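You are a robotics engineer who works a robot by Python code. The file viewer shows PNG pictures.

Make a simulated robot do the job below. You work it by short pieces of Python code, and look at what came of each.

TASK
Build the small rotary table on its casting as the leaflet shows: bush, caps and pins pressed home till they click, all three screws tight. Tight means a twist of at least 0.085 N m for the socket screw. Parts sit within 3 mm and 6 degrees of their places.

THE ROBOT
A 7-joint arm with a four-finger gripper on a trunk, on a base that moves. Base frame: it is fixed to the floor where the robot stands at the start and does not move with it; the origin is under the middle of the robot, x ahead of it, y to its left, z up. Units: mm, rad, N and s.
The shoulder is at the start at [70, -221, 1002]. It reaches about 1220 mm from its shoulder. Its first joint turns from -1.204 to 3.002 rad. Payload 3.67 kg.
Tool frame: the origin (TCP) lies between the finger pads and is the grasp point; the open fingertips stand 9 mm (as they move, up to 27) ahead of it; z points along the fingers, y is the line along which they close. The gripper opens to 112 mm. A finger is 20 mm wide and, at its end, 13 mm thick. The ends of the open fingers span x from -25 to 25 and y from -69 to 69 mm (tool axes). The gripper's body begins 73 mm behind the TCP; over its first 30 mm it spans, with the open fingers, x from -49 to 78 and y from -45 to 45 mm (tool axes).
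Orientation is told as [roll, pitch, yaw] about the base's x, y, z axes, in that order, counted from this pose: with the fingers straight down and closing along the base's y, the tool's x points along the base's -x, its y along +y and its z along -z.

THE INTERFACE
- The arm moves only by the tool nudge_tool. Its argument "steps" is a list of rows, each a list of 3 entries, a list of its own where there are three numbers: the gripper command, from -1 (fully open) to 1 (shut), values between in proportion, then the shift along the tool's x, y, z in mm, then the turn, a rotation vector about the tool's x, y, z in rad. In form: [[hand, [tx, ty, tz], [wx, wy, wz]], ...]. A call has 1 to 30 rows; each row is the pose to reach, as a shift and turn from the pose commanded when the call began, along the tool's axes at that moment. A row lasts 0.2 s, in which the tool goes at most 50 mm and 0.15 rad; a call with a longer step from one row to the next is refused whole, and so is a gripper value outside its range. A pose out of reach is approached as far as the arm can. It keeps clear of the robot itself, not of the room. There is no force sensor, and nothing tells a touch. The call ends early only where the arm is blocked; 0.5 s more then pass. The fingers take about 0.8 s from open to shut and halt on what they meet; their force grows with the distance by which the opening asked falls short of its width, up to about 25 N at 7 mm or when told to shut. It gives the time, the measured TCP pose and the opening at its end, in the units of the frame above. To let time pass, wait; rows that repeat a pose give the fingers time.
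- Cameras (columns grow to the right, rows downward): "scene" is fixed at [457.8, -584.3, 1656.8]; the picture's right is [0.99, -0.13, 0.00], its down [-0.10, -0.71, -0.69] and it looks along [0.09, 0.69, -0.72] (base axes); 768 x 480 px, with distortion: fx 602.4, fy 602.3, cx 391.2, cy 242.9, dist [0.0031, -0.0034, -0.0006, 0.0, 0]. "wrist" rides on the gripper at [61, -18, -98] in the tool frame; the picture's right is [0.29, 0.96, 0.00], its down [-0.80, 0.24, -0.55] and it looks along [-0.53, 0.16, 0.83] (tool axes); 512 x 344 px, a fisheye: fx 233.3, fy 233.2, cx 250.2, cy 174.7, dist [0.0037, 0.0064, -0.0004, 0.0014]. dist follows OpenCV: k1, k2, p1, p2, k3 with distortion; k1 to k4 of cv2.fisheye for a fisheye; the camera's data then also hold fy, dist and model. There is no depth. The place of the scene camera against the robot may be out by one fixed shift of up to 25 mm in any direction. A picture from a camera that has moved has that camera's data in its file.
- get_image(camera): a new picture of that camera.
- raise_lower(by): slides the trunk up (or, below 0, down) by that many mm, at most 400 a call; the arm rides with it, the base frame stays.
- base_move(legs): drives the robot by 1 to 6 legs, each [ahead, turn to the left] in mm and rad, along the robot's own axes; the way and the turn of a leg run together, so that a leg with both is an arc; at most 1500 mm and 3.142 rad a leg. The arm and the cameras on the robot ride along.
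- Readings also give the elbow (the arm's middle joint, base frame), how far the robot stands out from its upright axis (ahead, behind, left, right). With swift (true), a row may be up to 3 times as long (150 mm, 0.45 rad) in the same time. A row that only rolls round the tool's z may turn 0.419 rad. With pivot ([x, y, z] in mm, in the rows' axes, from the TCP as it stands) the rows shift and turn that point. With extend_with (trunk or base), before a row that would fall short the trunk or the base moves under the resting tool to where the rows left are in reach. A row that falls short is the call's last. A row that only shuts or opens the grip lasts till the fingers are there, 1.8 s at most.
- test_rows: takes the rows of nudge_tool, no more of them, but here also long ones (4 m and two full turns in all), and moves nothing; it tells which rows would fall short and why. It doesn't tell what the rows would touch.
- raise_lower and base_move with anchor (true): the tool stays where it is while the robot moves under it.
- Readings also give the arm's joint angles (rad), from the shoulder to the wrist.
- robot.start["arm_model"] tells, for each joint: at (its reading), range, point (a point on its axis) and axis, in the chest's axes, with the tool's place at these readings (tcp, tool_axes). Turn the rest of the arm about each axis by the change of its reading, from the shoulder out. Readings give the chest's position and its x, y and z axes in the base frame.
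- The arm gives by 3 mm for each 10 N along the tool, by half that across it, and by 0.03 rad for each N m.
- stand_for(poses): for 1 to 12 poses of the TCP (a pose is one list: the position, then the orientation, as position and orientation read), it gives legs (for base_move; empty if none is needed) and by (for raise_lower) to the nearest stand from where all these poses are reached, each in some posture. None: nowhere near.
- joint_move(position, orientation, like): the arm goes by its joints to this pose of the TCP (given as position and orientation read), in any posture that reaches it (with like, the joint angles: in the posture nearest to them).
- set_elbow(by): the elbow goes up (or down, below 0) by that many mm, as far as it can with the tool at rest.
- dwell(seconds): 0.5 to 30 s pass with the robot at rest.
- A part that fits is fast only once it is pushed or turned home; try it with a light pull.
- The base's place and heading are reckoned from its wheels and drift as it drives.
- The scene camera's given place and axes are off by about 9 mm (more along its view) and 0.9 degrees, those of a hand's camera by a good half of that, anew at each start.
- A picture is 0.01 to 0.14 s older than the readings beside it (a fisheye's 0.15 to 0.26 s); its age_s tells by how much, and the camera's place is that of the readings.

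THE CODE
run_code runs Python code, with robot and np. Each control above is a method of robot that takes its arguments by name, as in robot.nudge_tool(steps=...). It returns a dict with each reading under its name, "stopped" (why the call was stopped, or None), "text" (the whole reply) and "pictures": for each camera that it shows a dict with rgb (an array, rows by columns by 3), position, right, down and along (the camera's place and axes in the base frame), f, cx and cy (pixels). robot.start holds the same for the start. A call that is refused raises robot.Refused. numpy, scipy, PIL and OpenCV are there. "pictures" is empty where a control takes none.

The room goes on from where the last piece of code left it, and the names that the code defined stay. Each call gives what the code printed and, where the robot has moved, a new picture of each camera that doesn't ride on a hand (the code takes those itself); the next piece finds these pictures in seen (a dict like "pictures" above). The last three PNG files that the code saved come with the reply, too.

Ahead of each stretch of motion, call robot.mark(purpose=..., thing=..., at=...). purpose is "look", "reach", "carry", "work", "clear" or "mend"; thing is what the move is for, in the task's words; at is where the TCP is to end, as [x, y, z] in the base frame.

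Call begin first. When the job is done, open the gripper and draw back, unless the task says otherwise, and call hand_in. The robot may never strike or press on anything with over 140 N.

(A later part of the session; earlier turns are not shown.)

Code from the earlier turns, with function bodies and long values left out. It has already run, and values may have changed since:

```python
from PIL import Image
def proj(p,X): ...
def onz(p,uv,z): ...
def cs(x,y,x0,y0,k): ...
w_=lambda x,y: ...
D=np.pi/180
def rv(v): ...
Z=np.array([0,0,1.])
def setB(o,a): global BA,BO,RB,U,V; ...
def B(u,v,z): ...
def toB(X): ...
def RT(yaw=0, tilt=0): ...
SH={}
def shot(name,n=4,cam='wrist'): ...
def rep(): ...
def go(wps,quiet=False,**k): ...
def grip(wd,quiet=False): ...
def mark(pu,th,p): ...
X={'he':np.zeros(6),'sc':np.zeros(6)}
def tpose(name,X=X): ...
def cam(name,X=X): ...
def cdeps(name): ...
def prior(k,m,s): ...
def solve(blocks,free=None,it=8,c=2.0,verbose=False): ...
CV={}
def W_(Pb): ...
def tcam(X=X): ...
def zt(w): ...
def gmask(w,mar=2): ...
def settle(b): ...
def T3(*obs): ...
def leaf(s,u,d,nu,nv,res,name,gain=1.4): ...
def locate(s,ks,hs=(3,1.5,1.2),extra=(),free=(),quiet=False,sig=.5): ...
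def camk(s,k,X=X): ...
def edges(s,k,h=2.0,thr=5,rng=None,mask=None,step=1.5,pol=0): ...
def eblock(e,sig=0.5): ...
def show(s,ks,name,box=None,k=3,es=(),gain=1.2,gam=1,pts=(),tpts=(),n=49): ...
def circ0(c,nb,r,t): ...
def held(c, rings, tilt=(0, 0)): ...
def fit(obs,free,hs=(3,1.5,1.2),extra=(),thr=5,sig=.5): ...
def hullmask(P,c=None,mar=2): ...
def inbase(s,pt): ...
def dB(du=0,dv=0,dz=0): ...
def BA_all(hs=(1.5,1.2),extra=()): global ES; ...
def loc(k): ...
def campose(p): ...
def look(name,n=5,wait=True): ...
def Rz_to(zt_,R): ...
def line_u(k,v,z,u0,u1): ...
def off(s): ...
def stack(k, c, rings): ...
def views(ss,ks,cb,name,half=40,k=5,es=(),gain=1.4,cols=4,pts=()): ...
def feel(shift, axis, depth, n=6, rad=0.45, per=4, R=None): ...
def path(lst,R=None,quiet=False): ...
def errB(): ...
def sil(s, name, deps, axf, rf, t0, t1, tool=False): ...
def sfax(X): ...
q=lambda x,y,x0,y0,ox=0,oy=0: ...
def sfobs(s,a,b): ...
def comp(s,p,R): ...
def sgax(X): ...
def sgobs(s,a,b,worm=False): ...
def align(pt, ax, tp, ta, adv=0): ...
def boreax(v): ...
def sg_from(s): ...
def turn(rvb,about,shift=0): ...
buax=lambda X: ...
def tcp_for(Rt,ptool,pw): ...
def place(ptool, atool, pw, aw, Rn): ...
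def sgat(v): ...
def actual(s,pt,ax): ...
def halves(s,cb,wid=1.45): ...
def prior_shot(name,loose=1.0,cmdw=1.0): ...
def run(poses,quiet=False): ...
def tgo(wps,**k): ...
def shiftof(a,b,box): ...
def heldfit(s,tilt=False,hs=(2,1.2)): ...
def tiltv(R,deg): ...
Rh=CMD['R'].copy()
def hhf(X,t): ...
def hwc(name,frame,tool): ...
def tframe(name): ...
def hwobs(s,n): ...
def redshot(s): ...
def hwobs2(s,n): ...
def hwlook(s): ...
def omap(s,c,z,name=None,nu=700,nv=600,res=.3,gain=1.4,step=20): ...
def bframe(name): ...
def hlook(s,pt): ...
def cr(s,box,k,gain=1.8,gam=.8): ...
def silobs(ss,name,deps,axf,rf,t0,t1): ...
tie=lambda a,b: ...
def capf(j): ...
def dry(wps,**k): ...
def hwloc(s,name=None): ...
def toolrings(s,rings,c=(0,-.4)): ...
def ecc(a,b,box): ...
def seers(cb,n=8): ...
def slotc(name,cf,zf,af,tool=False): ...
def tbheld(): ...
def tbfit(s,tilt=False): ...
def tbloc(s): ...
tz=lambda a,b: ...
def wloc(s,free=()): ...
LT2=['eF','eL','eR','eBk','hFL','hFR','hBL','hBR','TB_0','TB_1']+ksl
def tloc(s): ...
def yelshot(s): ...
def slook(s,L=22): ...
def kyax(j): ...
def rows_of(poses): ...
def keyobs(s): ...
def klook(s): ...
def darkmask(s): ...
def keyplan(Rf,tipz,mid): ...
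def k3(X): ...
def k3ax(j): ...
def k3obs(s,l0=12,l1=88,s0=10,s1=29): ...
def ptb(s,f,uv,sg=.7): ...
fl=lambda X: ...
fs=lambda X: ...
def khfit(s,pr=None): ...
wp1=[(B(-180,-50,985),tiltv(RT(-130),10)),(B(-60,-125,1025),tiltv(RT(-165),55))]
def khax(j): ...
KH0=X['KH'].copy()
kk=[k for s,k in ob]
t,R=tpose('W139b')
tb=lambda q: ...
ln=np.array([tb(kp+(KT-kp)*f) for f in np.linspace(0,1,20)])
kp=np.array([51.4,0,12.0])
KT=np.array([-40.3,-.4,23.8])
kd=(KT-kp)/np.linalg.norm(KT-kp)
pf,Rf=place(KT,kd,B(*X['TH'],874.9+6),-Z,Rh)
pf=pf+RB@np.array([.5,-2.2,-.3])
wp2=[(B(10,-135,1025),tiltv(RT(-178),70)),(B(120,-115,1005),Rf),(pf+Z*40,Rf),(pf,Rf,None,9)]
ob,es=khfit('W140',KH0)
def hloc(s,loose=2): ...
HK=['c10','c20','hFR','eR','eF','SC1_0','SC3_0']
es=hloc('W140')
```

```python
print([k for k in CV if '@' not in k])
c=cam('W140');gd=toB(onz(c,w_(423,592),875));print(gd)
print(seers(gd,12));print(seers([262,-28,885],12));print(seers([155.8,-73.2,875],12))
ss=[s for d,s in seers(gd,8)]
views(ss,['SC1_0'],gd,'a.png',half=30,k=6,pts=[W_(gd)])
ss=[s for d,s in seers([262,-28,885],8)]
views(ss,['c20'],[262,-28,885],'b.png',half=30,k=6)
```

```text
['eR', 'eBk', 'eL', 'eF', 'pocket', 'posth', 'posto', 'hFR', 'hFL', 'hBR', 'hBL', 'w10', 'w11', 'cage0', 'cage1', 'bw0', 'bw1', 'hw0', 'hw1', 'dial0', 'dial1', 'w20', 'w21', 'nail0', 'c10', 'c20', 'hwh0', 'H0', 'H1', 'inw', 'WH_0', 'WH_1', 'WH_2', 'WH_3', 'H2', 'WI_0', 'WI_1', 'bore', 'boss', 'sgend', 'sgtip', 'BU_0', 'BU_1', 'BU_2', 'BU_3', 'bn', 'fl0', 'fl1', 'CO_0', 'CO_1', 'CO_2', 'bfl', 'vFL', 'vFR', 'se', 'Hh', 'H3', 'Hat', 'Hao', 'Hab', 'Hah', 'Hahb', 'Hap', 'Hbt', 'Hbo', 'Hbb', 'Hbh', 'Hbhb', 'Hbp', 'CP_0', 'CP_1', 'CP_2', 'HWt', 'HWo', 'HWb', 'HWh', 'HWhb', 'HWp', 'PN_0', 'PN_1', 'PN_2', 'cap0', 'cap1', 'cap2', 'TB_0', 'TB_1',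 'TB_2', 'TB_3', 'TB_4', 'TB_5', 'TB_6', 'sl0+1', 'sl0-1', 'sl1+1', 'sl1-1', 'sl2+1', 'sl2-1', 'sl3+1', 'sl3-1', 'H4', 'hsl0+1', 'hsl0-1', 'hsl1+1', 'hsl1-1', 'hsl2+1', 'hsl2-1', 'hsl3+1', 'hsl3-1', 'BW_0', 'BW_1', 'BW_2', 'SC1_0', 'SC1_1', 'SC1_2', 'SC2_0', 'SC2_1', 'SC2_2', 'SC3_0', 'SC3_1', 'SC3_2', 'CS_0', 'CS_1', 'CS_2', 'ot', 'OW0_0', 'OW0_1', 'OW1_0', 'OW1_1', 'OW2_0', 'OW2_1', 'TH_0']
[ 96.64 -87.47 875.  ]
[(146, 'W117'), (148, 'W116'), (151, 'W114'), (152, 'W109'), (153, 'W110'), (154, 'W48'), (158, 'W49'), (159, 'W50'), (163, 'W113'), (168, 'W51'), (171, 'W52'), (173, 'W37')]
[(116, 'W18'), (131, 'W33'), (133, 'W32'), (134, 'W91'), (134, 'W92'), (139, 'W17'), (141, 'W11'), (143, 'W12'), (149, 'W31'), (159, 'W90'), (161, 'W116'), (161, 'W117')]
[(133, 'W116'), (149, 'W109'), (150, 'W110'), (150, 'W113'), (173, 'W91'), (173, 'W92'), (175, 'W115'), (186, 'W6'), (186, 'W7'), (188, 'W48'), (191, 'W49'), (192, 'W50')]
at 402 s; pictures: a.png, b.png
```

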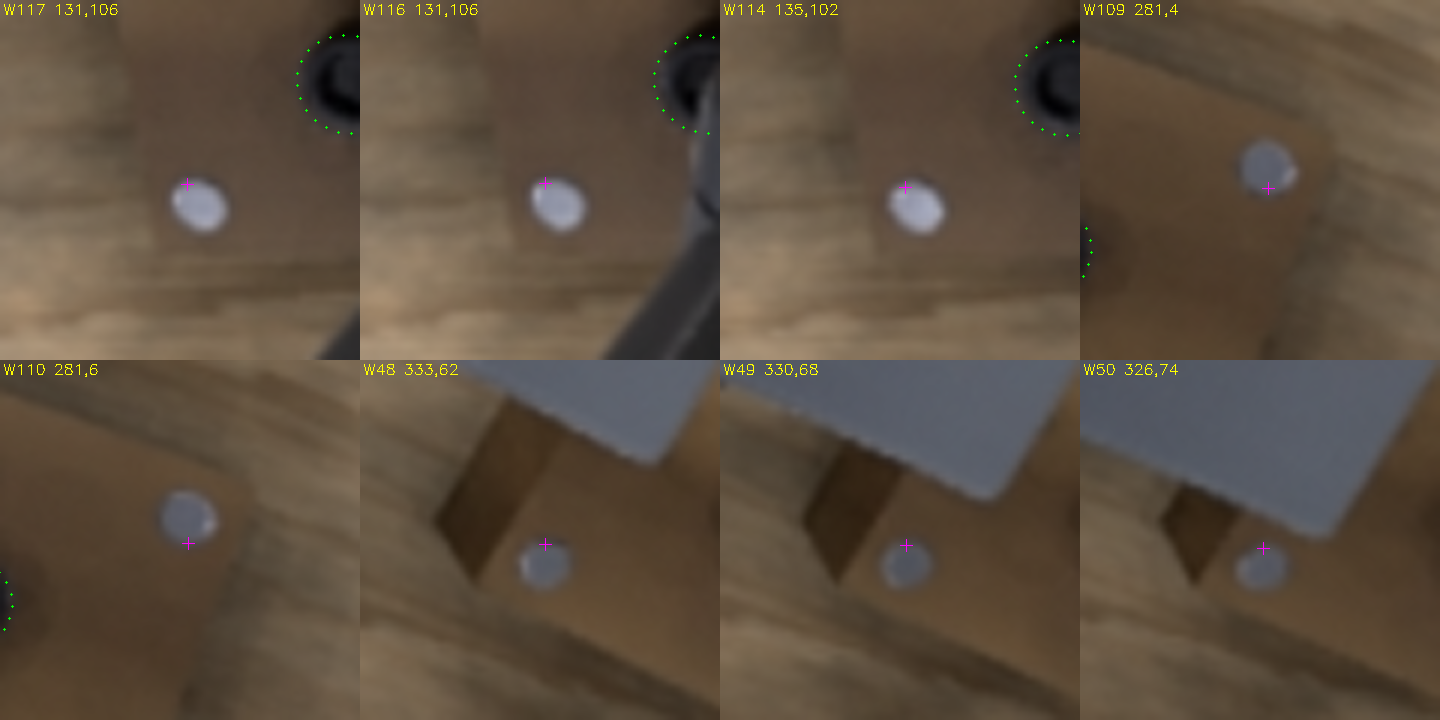

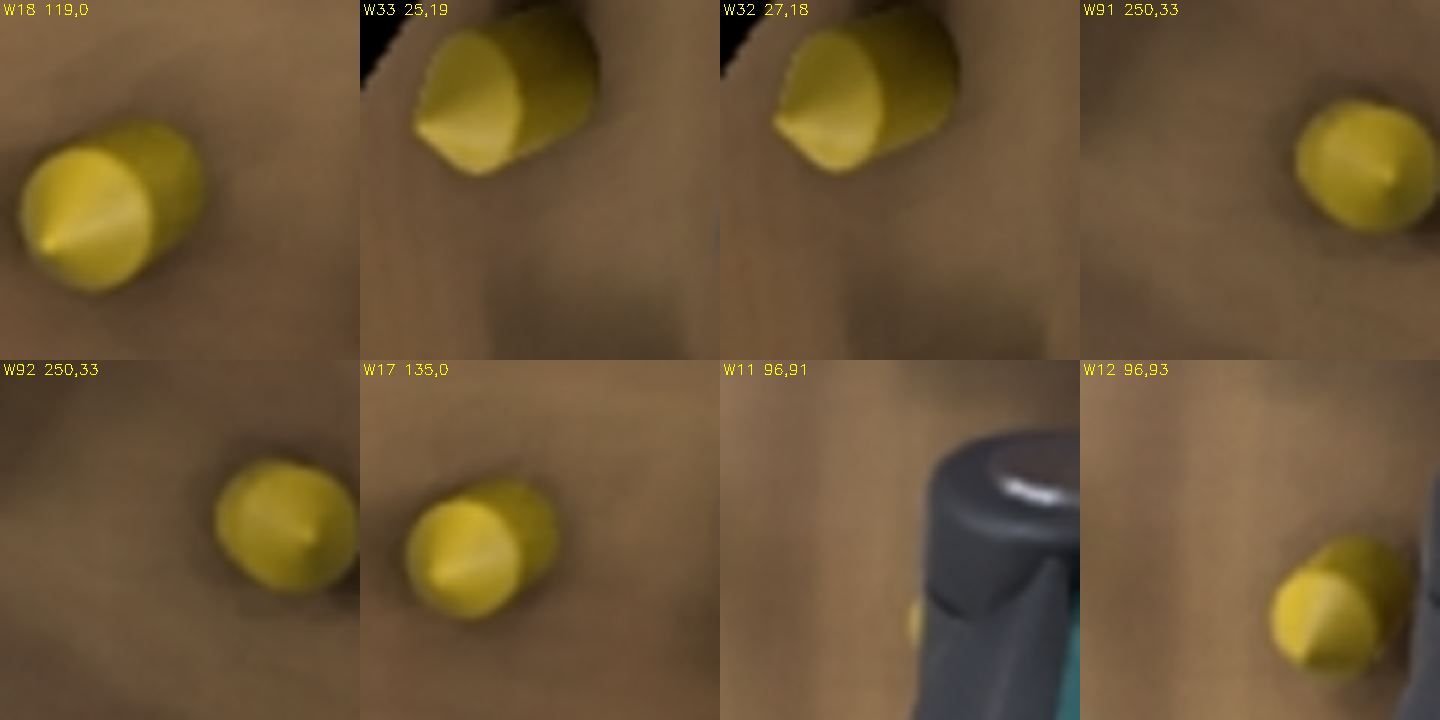

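```python
print(CV['nail0'][0],[X[k] for k in CV['nail0'][0]])
P,e=T3(('W18',cs(48,246,119,0,6)),('W33',cs(417-360,127,25,19,6)),('W91',cs(1390-1080,177,250,33,6)));print(P,e)
kpt=stack('PT',P,[(5.7,P[2]-8),(5.7,877)])
obp=[]
for s in ('W18','W33','W91','W17','W12'):
    near,far=halves(s,P);obp+=[(s,'PT_0',near)]
    if s in('W18','W17'): obp+=[(s,'PT_0',far)]
    if s!='W91': obp+=[(s,'PT_1',(near[0]+.3,near[1]-.3))]
es=fit(obp,['PT','PT_0','PT_1'],hs=(4,2,1.2),extra=[tie('PT_0','PT_1')])
X['PTz']=np.array([P[2]])
views(['W18','W33','W91','W17','W12','W140'],kpt,[*X['PT'],885],'a.png',half=22,k=9,es=es,cols=3,pts=[B(*X['PT'],P[2])])
```

```text
['nail', 'nail_r0'] [array([ 97.38, -89.81, 875.48]), array([2.58])]
[269.3  -20.67 892.41] [0.98 0.87 0.74]
fit res 0.336 {'PT': ([269.45, -20.65], [0.07, 0.07]), 'PT_0': ([5.95, 886.01], [0.04, 0.13]), 'PT_1': ([5.95, 875.98], [0.04, 0.16])}
at 402 s; pictures: a.png
```

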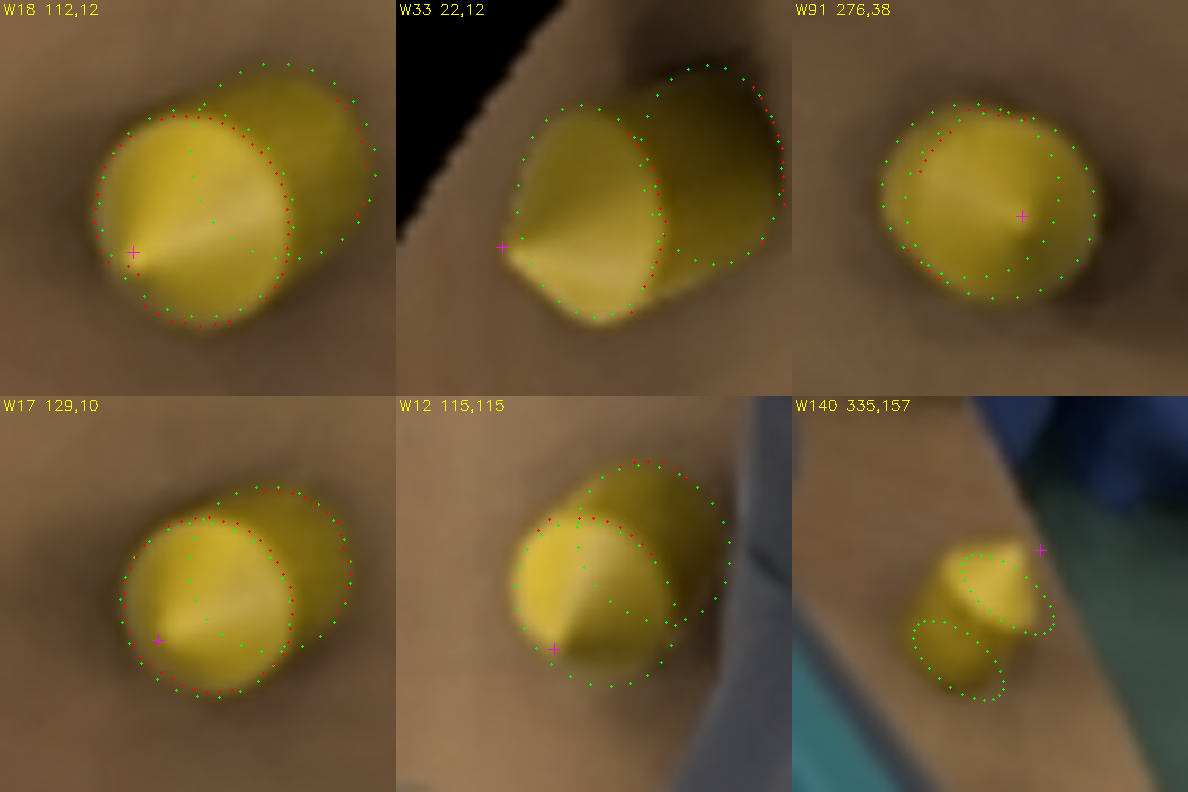

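```python
def hloc(s,loose=2,show_=True):
    SH[s]['prior']=prior_shot(s,loose=loose)
    SH[s]['hmask']=SH[s]['mask']|hullmask(np.array([khax(0)(X)[0]+khax(0)(X)[1]*a+np.array(d) for a in (0,40) for d in ((0,3,0),(0,-3,0))]),mar=2)|hullmask(np.array([khax(1)(X)[0]+khax(1)(X)[1]*a+np.array(d) for a in (0,34) for d in ((3,0,0),(-3,0,0))]),mar=2)
    ps=sil(s,'pts',['PT','PT_0'],lambda X:(W_([*X['PT'],877]),Z),lambda X:X['PT_0'][0],0,8.5)
    ob=[(s,k) for k in ['nail0','hFR','hBR','SC1_0','TB_1']+ps]+[(s,'eR'),(s,'eF'),(s,'PT_0',halves(s,X['PT'])[0])]
    for h in (4,3,1.5,1.2):
        es=[e for e in (edges(o[0],o[1],h,5,rng=o[2] if len(o)>2 else None) for o in ob) if e]
        sd=solve([SH[s]['prior']]+[eblock(e,.25 if e['k'] in('nail0','SC1_0') else (1.5 if e['k'] in('eR','eF','TB_1') else .5)) for e in es],free=['T'+s],it=6)
    print(s,'d',X['T'+s][:3]@RB,X['T'+s][3:]@RB,sd['T'+s]);print('tip',inbase(s,KT),'hole',X['TH'],'top',inbase(s,kp))
    if show_:
        a=show(s,[o[1] for o in ob]+['TB_0','TB_2'],None,box=(0,0,200,220),k=5,es=es,gain=1.6,gam=.8,n=22);b=show(s,[o[1] for o in ob],None,box=(320,0,400,220),k=5,es=es,gain=1.6,gam=.8,n=22);Image.fromarray(np.hstack([a,b])).save('a.png')
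    return es
es=hloc('W140')
t,R=tpose('W140');tb=lambda q:t+R@np.asarray(q)
ln=np.array([tb(kp+(KT-kp)*f) for f in np.linspace(0,1,20)]+[tb(kp+khax(1)(X)[1]*f) for f in np.linspace(0,32,8)])
show('S140',[ln,'c10','c20','SC3_0','PT_0','TH_0'],'b.png',box=(420,295,520,395),k=11,gain=1.8,gam=.8,pts=[tb(KT)],n=14);
```

```text
W140 d [ 0.57  1.19 -0.56] [-1.93  1.48  3.16] [0.3  0.47 0.25 1.56 1.98 2.7 ]
tip [156.71 -74.32 880.01] hole [155.76 -73.22] top [156.85 -74.14 972.47]
at 402 s; pictures: a.png, b.png
```

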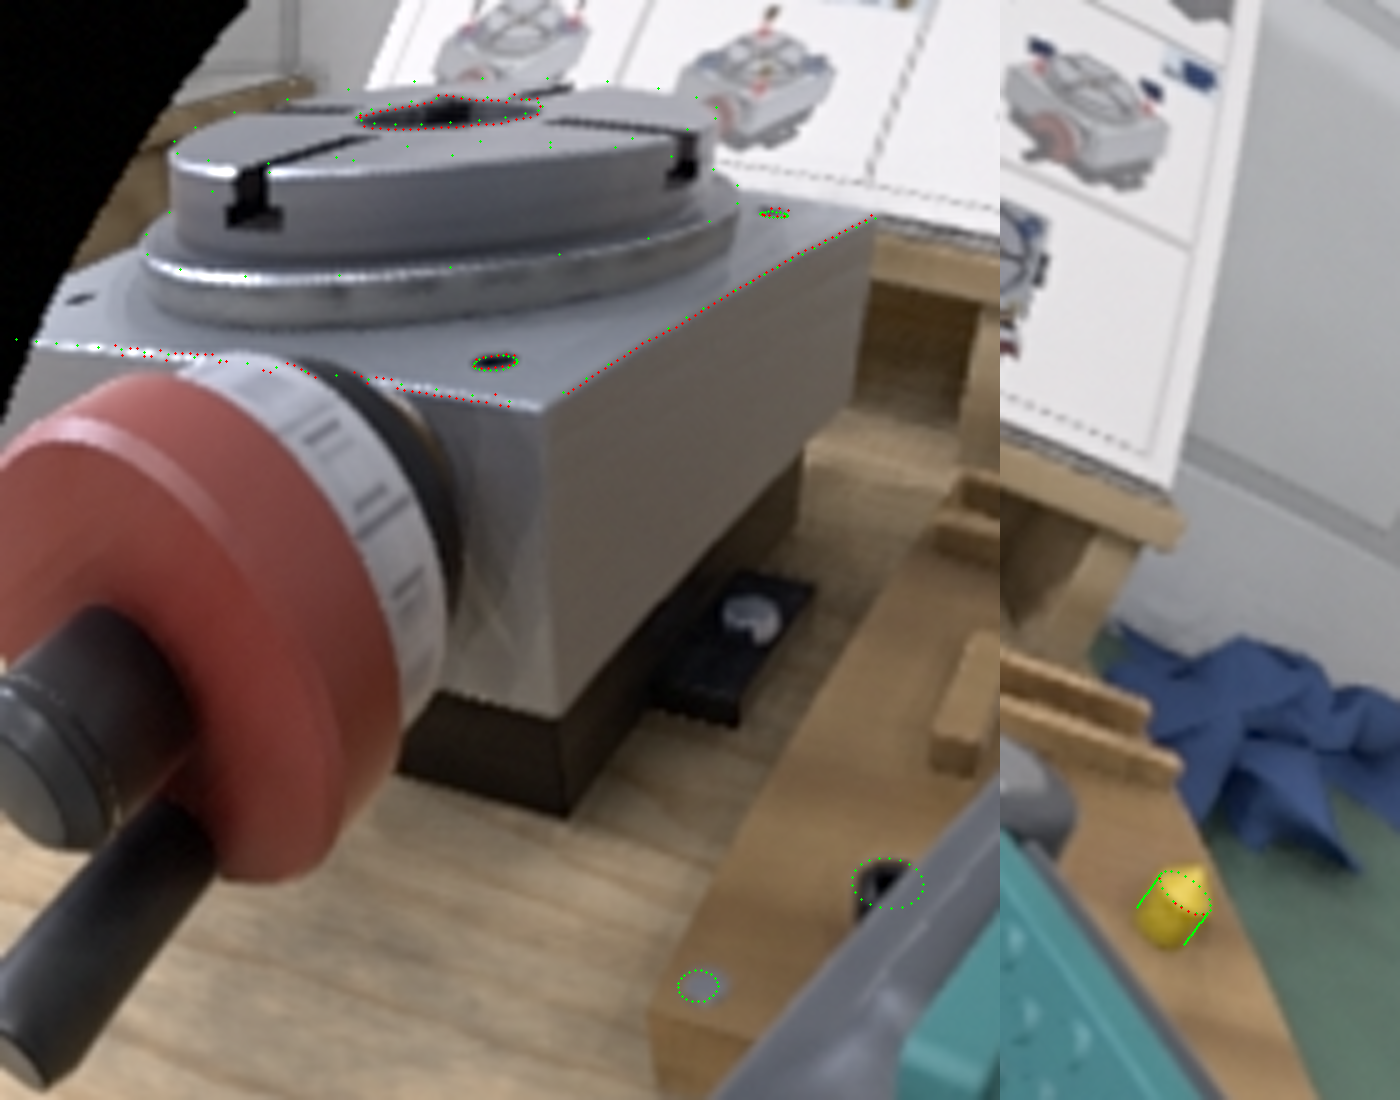

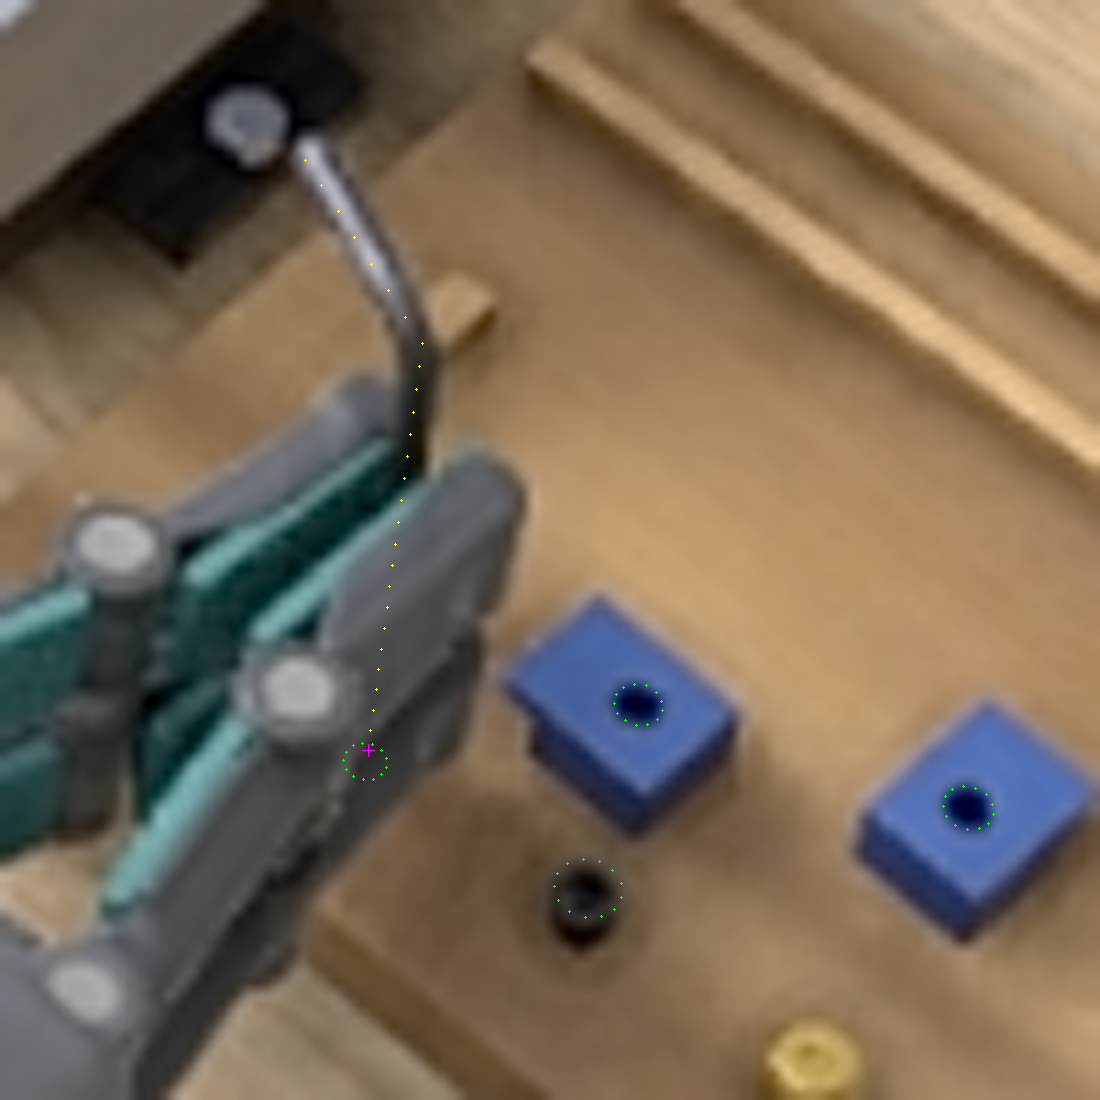

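```python
NOM=np.zeros((344,512),bool)
def hloc(s,sc=None,loose=2,show_=True):
    SH[s]['prior']=prior_shot(s,loose=loose)
    SH[s]['hmask']=SH[s]['mask']|hullmask(np.array([khax(0)(X)[0]+khax(0)(X)[1]*a+np.array(d) for a in (0,40) for d in ((0,3,0),(0,-3,0))]),mar=2)|hullmask(np.array([khax(1)(X)[0]+khax(1)(X)[1]*a+np.array(d) for a in (0,34) for d in ((3,0,0),(-3,0,0))]),mar=2)
    ps=sil(s,'pts',['PT','PT_0'],lambda X:(W_([*X['PT'],877]),Z),lambda X:X['PT_0'][0],0,8.5)
    ob=[(s,'nail0',None,NOM,.25),(s,'hFR',None,None,.5),(s,'hBR',None,None,1),(s,'TB_1',None,None,1.5),(s,'eR',None,None,1.5),(s,'eF',None,None,1.5),(s,'PT_0',halves(s,X['PT'])[0],NOM,.7)]+[(s,k,None,NOM,.7) for k in ps]
    if sc:
        ax=lambda X:(lambda t,R:(t+R@kp,R@kd))(*tpose(s,X))
        ob+=[(sc,k,None,None,.5) for k in sil(sc,'kS',['T'+s],ax,lambda X:2.6,9,22)]
    for h in (3,1.5,1.2):
        es=[(edges(o[0],o[1],h,3.5,rng=o[2],mask=o[3]),o[4]) for o in ob];es=[e for e in es if e[0]]
        sd=solve([SH[s]['prior']]+[eblock(*e) for e in es],free=['T'+s],it=6)
    print(s,'d',X['T'+s][:3]@RB,X['T'+s][3:]@RB,sd['T'+s]);print('tip',inbase(s,KT),'hole',X['TH'],'top',inbase(s,kp))
    print([(e['k'],len(e['t']),round(np.median(np.abs(eblock(e,1)[1](X))),2)) for e,w in es])
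    es=[e[0] for e in es]
    if show_:
        kk=[o[1] for o in ob if o[0]==s]+['SC1_0']
        a=show(s,kk,None,box=(70,30,200,220),k=6,es=es,gain=1.6,gam=.8,n=22);b=show(s,kk,None,box=(320,30,400,220),k=6,es=es,gain=1.6,gam=.8,n=22);Image.fromarray(np.hstack([a,b])).save('a.png')
    return es
es=hloc('W140');es=hloc('W140','S140')
```

```text
W140 d [-0.23  0.62 -0.79] [ 2.17  0.37 -0.73] [0.18 0.16 0.21 1.73 1.96 1.84]
tip [156.03 -74.71 879.85] hole [155.76 -73.22] top [156.06 -74.91 972.3 ]
[('nail0', 15, np.float64(0.14)), ('hFR', 13, np.float64(0.25)), ('hBR', 8, np.float64(0.47)), ('TB_1', 50, np.float64(0.82)), ('eR', 47, np.float64(0.21)), ('eF', 45, np.float64(0.25)), ('PT_0', 9, np.float64(0.39)), ('pts@W140+1', 5, np.float64(0.18)), ('pts@W140-1', 4, np.float64(0.42))]
W140 d [ 0.06  0.87 -0.71] [-1.26  2.11  1.28] [0.16 0.16 0.21 1.73 1.85 1.73]
tip [156.21 -74.61 879.87] hole [155.76 -73.22] top [156.4  -74.49 972.32]
[('nail0', 15, np.float64(0.2)), ('hFR', 13, np.float64(0.25)), ('hBR', 8, np.float64(0.39)), ('TB_1', 51, np.float64(0.81)), ('eR', 47, np.float64(0.16)), ('eF', 46, np.float64(0.58)), ('PT_0', 9, np.float64(0.46)), ('pts@W140+1', 5, np.float64(0.26)), ('pts@W140-1', 4, np.float64(0.31)), ('kS@S140+1', 4, np.float64(0.76)), ('kS@S140-1', 4, np.float64(0.39))]
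at 402 s; pictures: a.png
```

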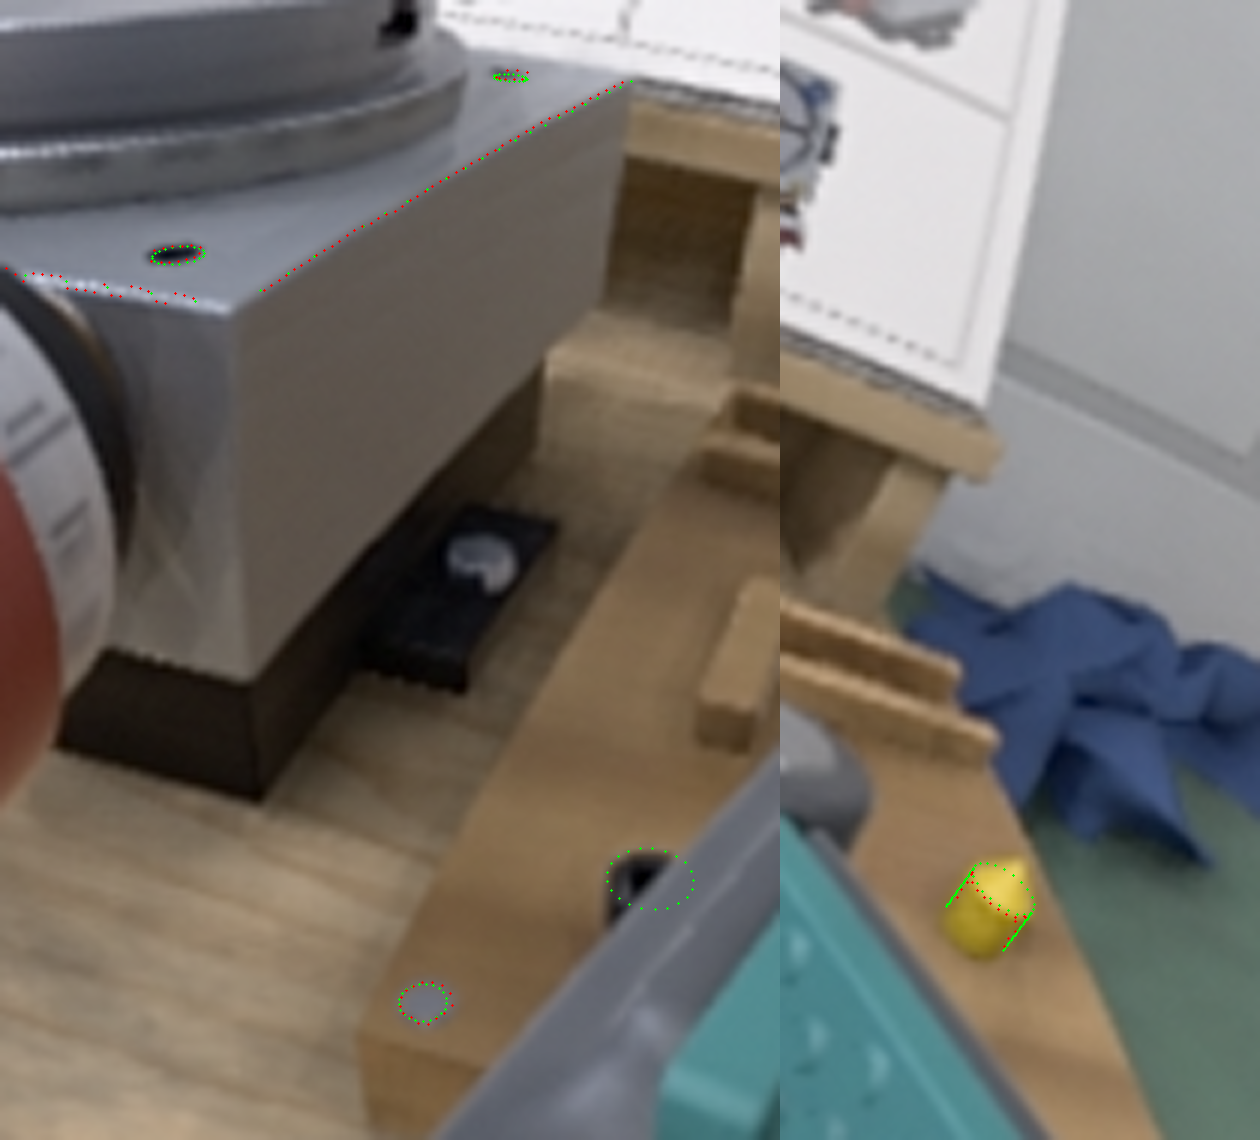

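```python
go([(dB(-.35,1.4,-4.0),None,None,2)])
look('W141');shot('S141',10,'scene');es=hloc('W141');es=hloc('W141','S141')
```

```text
t 403.3 cmd [156.23 -92.48 919.61] err [-0.54  1.37 -0.51] mrad [-4.  2. -2.] open 5.5 q [ 2.73  1.11 -0.64  1.99 -1.04  1.04  2.95]
W141 d [ 0.13  0.37 -0.65] [-0.83  1.36 -1.13] [0.2  0.19 0.21 1.71 1.96 2.06]
tip [156.01 -73.69 875.94] hole [155.76 -73.22] top [156.13 -73.61 968.4 ]
[('nail0', 14, np.float64(0.32)), ('hFR', 13, np.float64(0.46)), ('hBR', 8, np.float64(0.46)), ('TB_1', 50, np.float64(0.77)), ('eR', 47, np.float64(0.27)), ('eF', 45, np.float64(0.66)), ('PT_0', 9, np.float64(0.33)), ('pts@W141+1', 3, np.float64(0.07)), ('pts@W141-1', 4, np.float64(0.25))]
W141 d [ 0.24  0.51 -0.64] [-2.16  1.59  0.4 ] [0.17 0.18 0.21 1.71 1.84 1.9 ]
tip [156.08 -73.6  875.92] hole [155.76 -73.22] top [156.23 -73.4  968.37]
[('nail0', 14, np.float64(0.3)), ('hFR', 13, np.float64(0.42)), ('hBR', 8, np.float64(0.64)), ('TB_1', 49, np.float64(0.85)), ('eR', 47, np.float64(0.3)), ('eF', 44, np.float64(0.62)), ('PT_0', 9, np.float64(0.32)), ('pts@W141+1', 3, np.float64(0.07)), ('pts@W141-1', 4, np.float64(0.15)), ('kS@S141+1', 4, np.float64(0.66)), ('kS@S141-1', 4, np.float64(0.1))]
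at 404 s; pictures: scene, a.png
```

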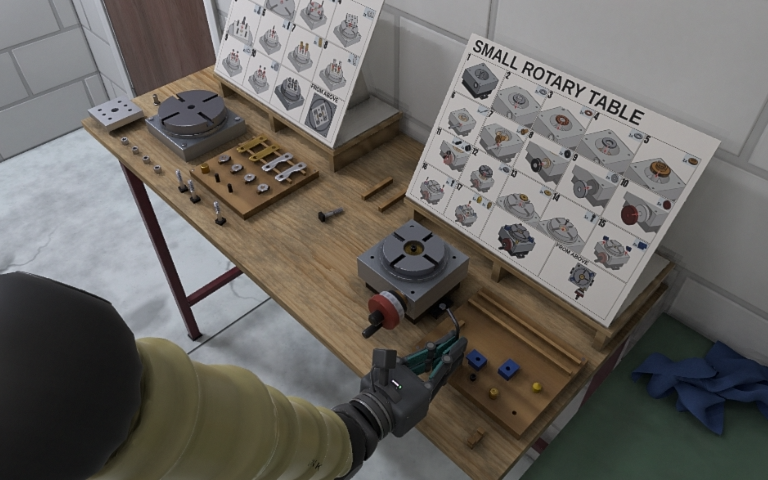

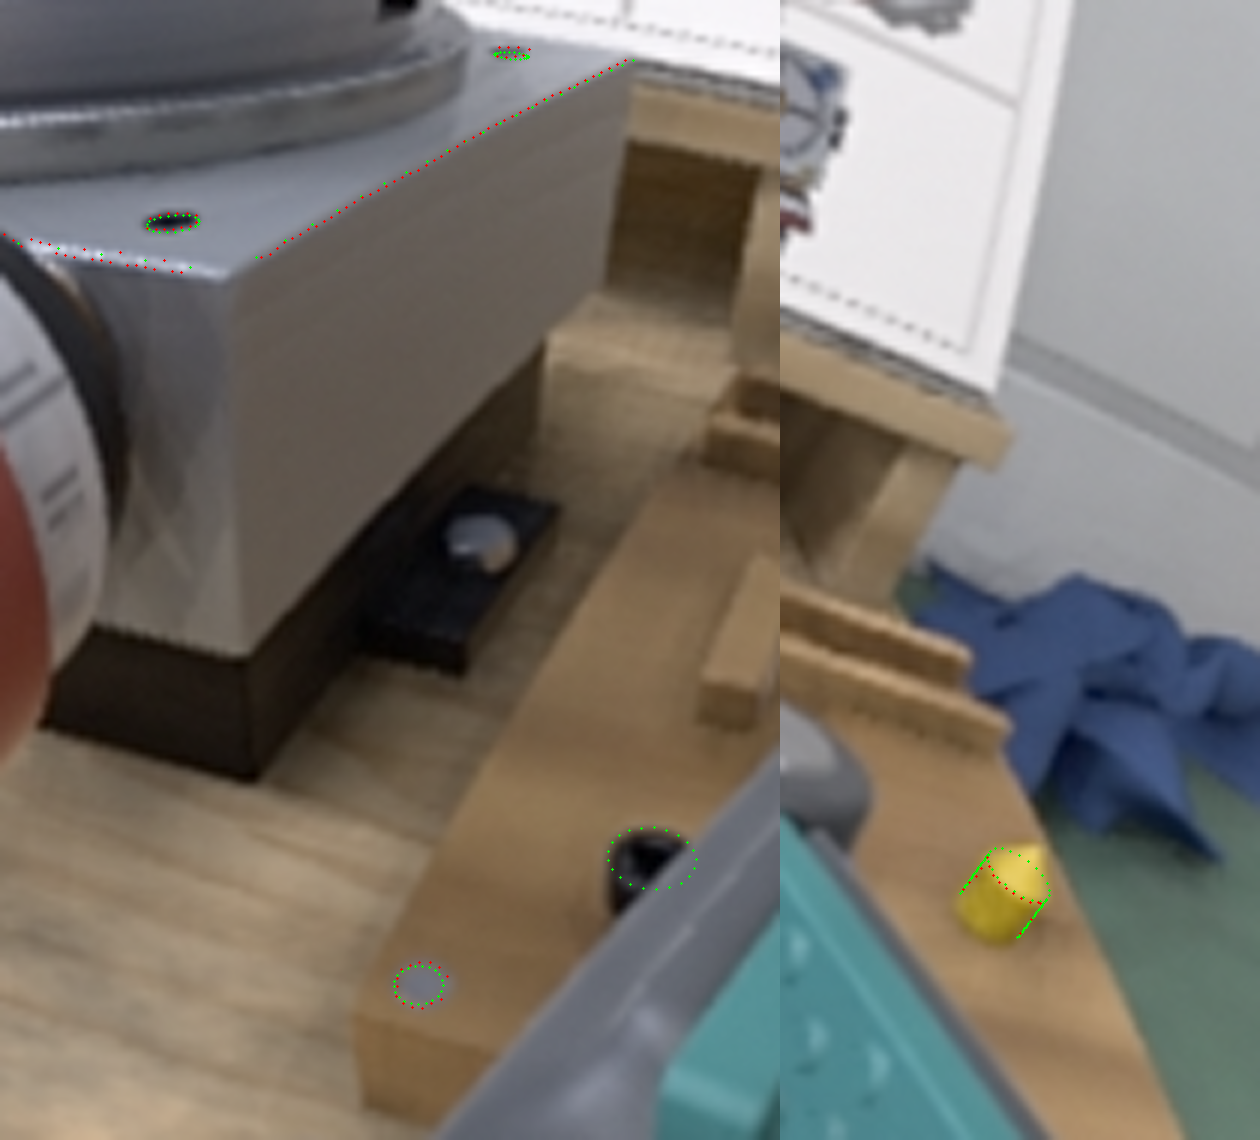

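```python
feel(RB@np.array([-.3,.4,0]),-Z,4.4,n=7,rad=.35)
look('W142');shot('S142',10,'scene');khfit('W142',KH0);es=hloc('W142','S142')
```

```text
t 405.6 cmd [155.93 -92.08 915.21] err [-2.34  1.86 -1.21] mrad [-3.  2. -0.] open 5.5 q [ 2.72  1.13 -0.63  1.99 -1.04  1.04  2.95]
fit res 0.111 {'KH': ([51.31, 0.2, 11.89, 12.31, 0.54, -37.74], [0.11, 0.12, 0.47, 0.49, 0.29, 3.68])}
W142 d [ 0.21  0.34 -0.69] [-1.99  1.74 -0.32] [0.15 0.16 0.2  1.65 1.81 1.76]
tip [155.76 -73.37 871.47] hole [155.76 -73.22] top [155.92 -73.18 963.93]
[('nail0', 14, np.float64(0.34)), ('hFR', 13, np.float64(0.49)), ('hBR', 8, np.float64(0.43)), ('TB_1', 51, np.float64(0.84)), ('eR', 47, np.float64(0.18)), ('eF', 38, np.float64(0.88)), ('PT_0', 9, np.float64(0.37)), ('pts@W142+1', 5, np.float64(0.09)), ('pts@W142-1', 5, np.float64(0.17)), ('kS@S142+1', 4, np.float64(0.59)), ('kS@S142-1', 4, np.float64(0.14))]
at 406 s; pictures: scene, a.png
```

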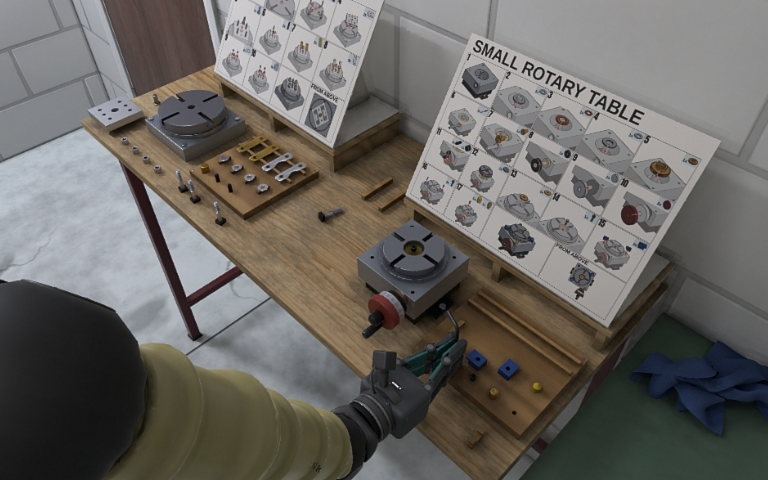

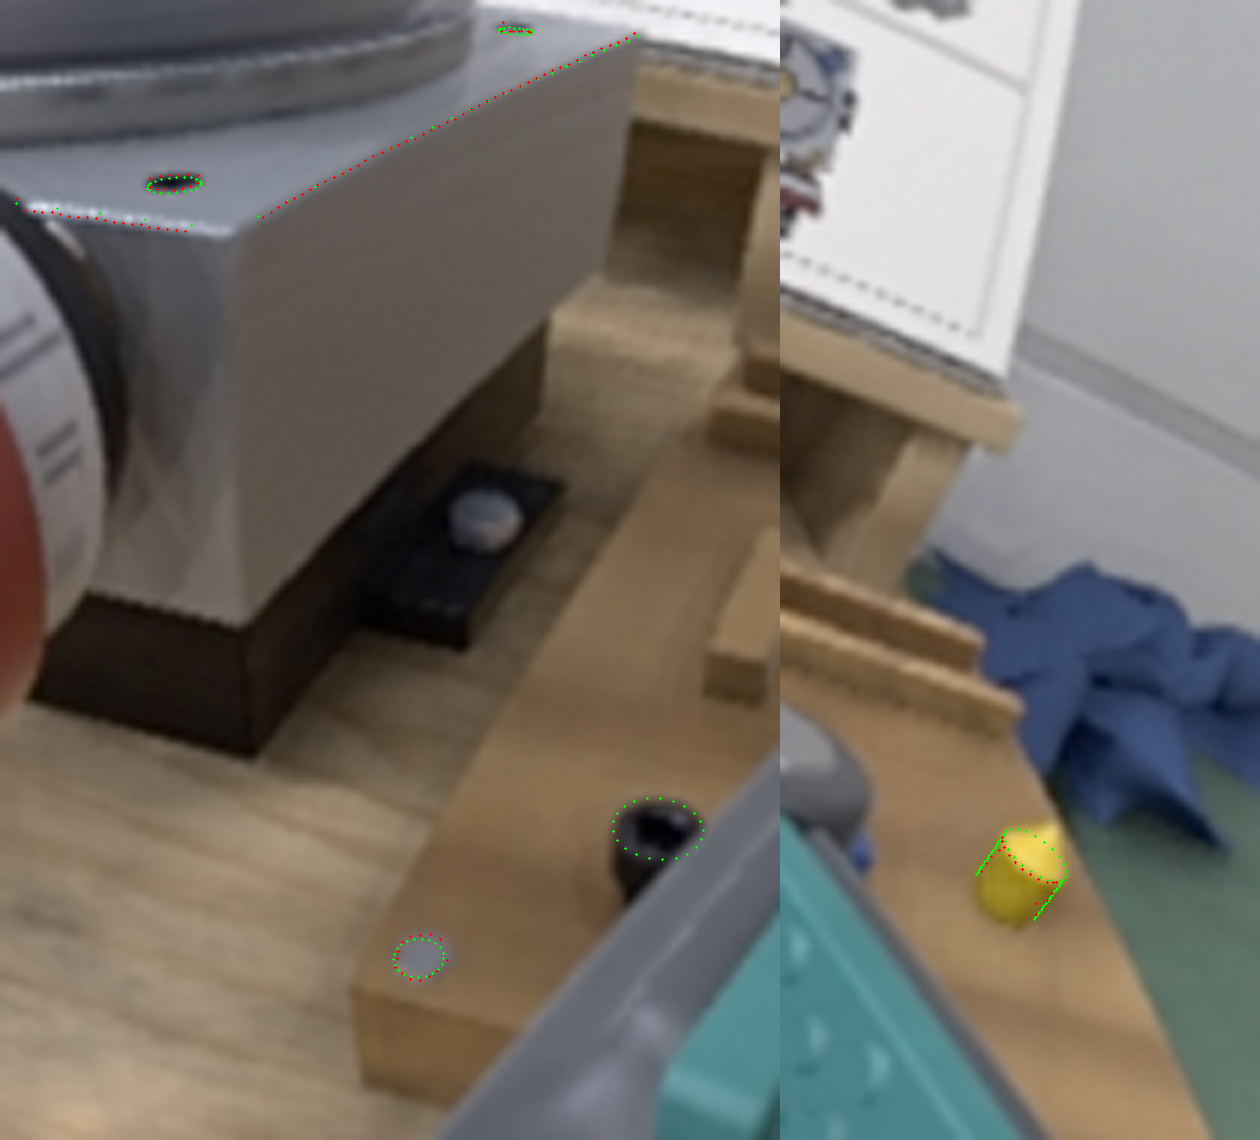

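```python
go([(dB(0,0,-6.0),None,None,2.5)])
look('W143',wait=False);khfit('W143',KH0);print(errB())
if errB()[2]<0.6:
    mark('clear','hex key',dB(0,-26,6))
    grip(18)
    go([(dB(0,-26,6),None,None,12)])
    look('W144');shot('S144',10,'scene')
    show('W144',[],'a.png',box=(60,0,420,300),k=3,gain=1.6,gam=.8)
    Image.fromarray(cr('S144',(420,295,520,395),10)).save('b.png')
```

```text
t 407.3 cmd [155.93 -92.08 909.21] err [-1.15  1.43  0.49] mrad [-2.  2. -1.] open 5.5 q [ 2.71  1.14 -0.62  1.98 -1.05  1.04  2.94]
fit res 0.151 {'KH': ([51.31, 0.16, 11.77, 12.34, 0.58, -37.06], [0.11, 0.12, 0.47, 0.49, 0.29, 4.01])}
[-1.15  1.43  0.49]
t 407.9 cmd [155.93 -92.08 909.21] err [0.01 1.29 0.19] mrad [-3.  2. -5.] open 18.2 q [ 2.72  1.14 -0.62  1.98 -1.05  1.04  2.95]
t 409.0 cmd [ 155.93 -118.08  915.21] err [-1.29  1.91 -0.41] mrad [-5.  3. -5.] open 18.2 q [ 2.74  1.1  -0.7   2.02 -1.06  1.09  2.96]
at 410 s; pictures: scene, a.png, b.png
```

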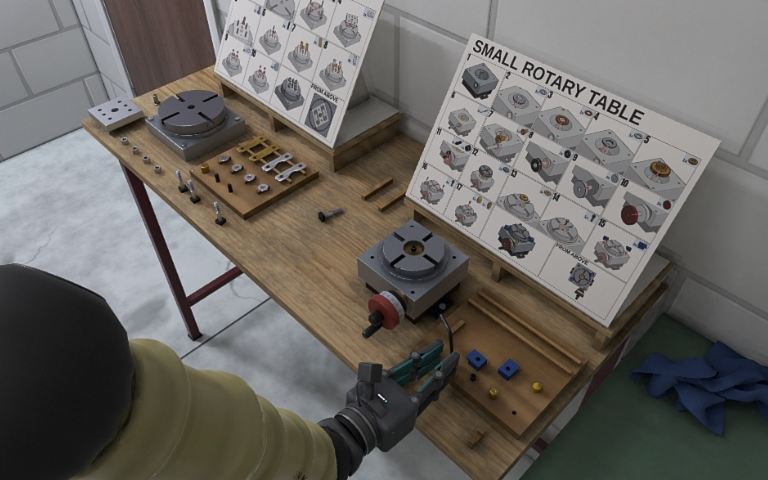

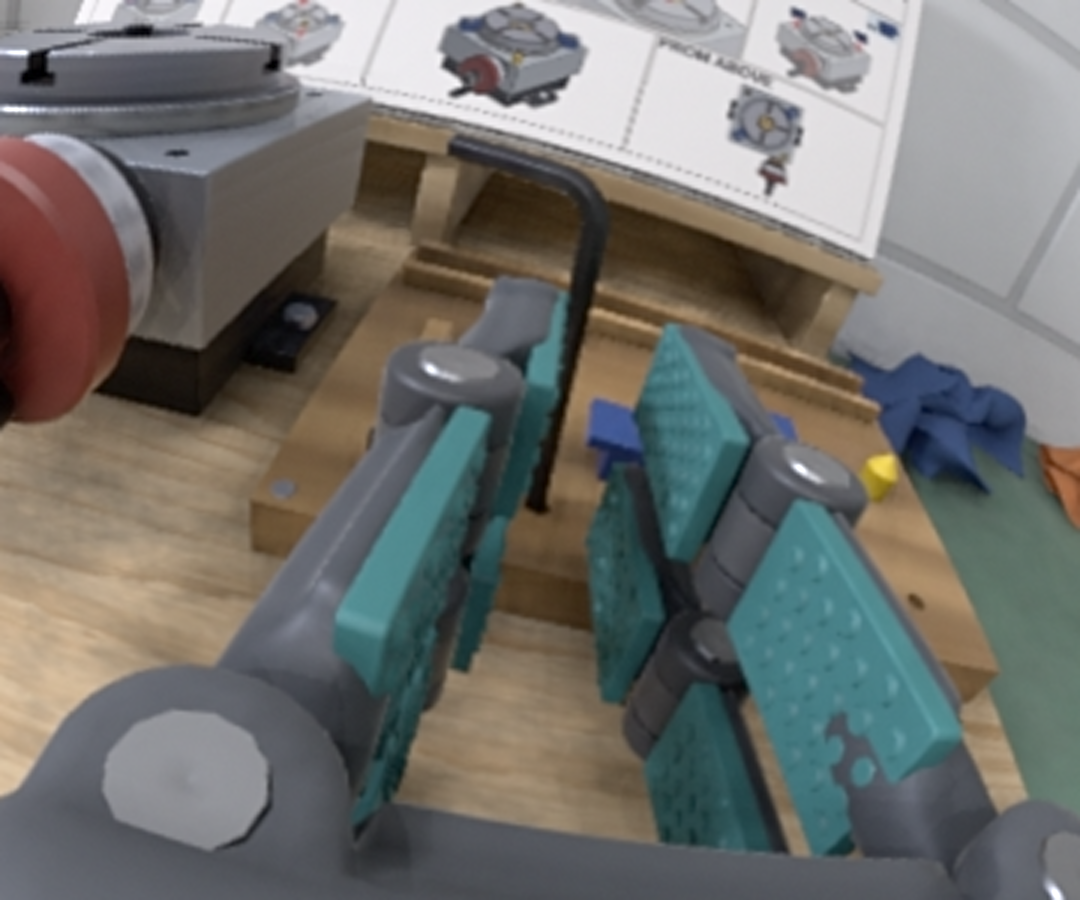

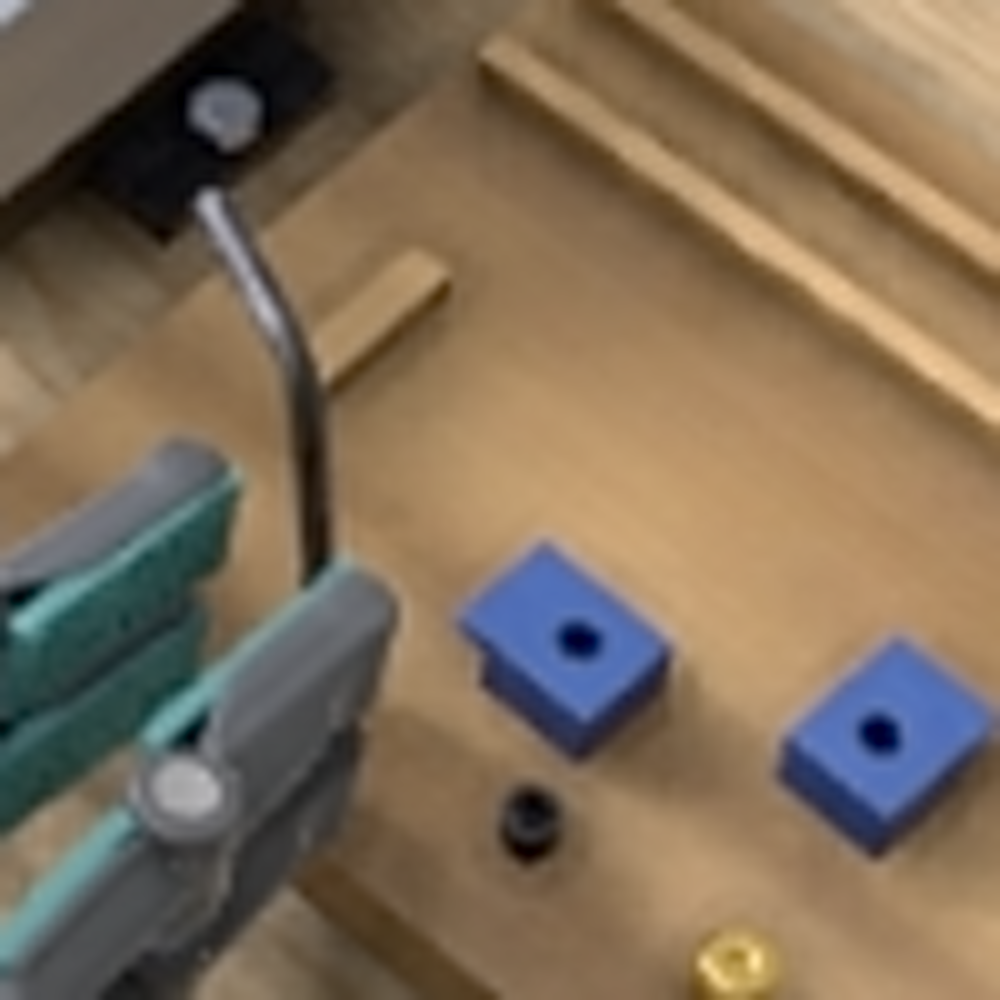

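```python
def k4(X):
    q=X['K4'];l=np.array([q[3]/100,q[4]/100,-1.]);l/=np.linalg.norm(l);s=np.array([np.cos(q[5]*D),np.sin(q[5]*D),0]);s=s-l*(s@l);s/=np.linalg.norm(s)
    return W_(q[:3]),RB@l,RB@s
def k4ax(j): return lambda X:(k4(X)[0],k4(X)[1+j])
def k4obs(s,l0=11,l1=80,s0=10,s1=29):
    o=[(s,k) for k in sil(s,'k4L',['K4','KYl'],k4ax(0),lambda X:X['KYl'][2],l0,l1)]
    return o+([(s,k) for k in sil(s,'k4S',['K4','KYl'],k4ax(1),lambda X:X['KYl'][2],s0,s1)] if s1 else [])
def pt4(s,f,uv,sg=.7): return (['K4']+cdeps(s),lambda X:(proj(cam(s,X),f(X))[0]-np.array(uv))/sg,False)
f4s=lambda X:k4(X)[0]+k4(X)[2]*32; f4l=lambda X:k4(X)[0]+k4(X)[1]*92.6
def inhole(X):
    c,l,s=k4(X);p=toB(c+l*((869.5-c[2])/l[2]));return np.r_[(p[:2]-X['TH'])/.2,(toB(f4l(X))[2]-864)/1.]
inh=(['K4'],inhole,False)
SH['W144']['prior']=prior_shot('W144',loose=2)
es=[edges('W144',k,3,3.5,mask=NOM) for k in ['nail0']];
def hloc0(s,ks=('nail0','hFR','eR','eF')):
    ps=sil(s,'pts',['PT','PT_0'],lambda X:(W_([*X['PT'],877]),Z),lambda X:X['PT_0'][0],0,8.5)
    ob=[(s,'nail0',None,NOM,.25),(s,'hFR',None,None,.5),(s,'eR',None,None,1.5),(s,'eF',None,None,1.5),(s,'PT_0',halves(s,X['PT'])[0],NOM,.7)]+[(s,k,None,NOM,.7) for k in ps]
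    for h in (3,1.5,1.2):
        es=[(edges(o[0],o[1],h,3.5,rng=o[2],mask=o[3]),o[4]) for o in ob];es=[e for e in es if e[0]]
        sd=solve([SH[s]['prior']]+[eblock(*e) for e in es],free=['T'+s],it=6)
    print(s,'d',X['T'+s][:3]@RB,X['T'+s][3:]@RB,sd['T'+s])
hloc0('W144')
X['K4']=np.array([149,-74,956.3,7,0,160.])
pb=[pt4('W144',f4s,cs(451,146,60,0,3)),pt4('S144',f4s,cs(205,198,420,295,10))]
solve(pb+[inh,prior('K4',X['K4'],[10,10,3,10,10,10])],free=['K4']);print(X['K4'])
ob=k4obs('W144',11,40)+k4obs('S144',14,45,s1=0)
es=fit(ob,['K4'],hs=(3,1.5,1.2),extra=pb+[inh])
print(toB(f4l(X)),toB(f4s(X)))
show('W144',[k for s,k in ob if s=='W144'],'a.png',box=(190,30,290,190),k=6,es=es,gain=1.6,gam=.8,n=12,pts=[f4s(X)]);
show('S144',[k for s,k in ob if s=='S144'],'b.png',box=(420,295,480,365),k=12,es=es,gain=1.6,gam=.8,n=12,pts=[f4s(X)]);
```

```text
W144 d [ 0.35  0.62 -0.2 ] [-4.52  2.39 -1.49] [0.24 0.27 0.31 2.51 2.42 2.25]
[147.31 -74.3  954.61   9.96   1.26 162.06]
fit res 0.164 {'K4': ([147.66, -78.59, 953.96, 9.54, 6.4, 158.0], [0.11, 0.39, 0.13, 0.31, 0.55, 1.06])}
[156.44 -72.7  861.96] [118.12 -66.44 951.92]
at 410 s; pictures: a.png, b.png
```

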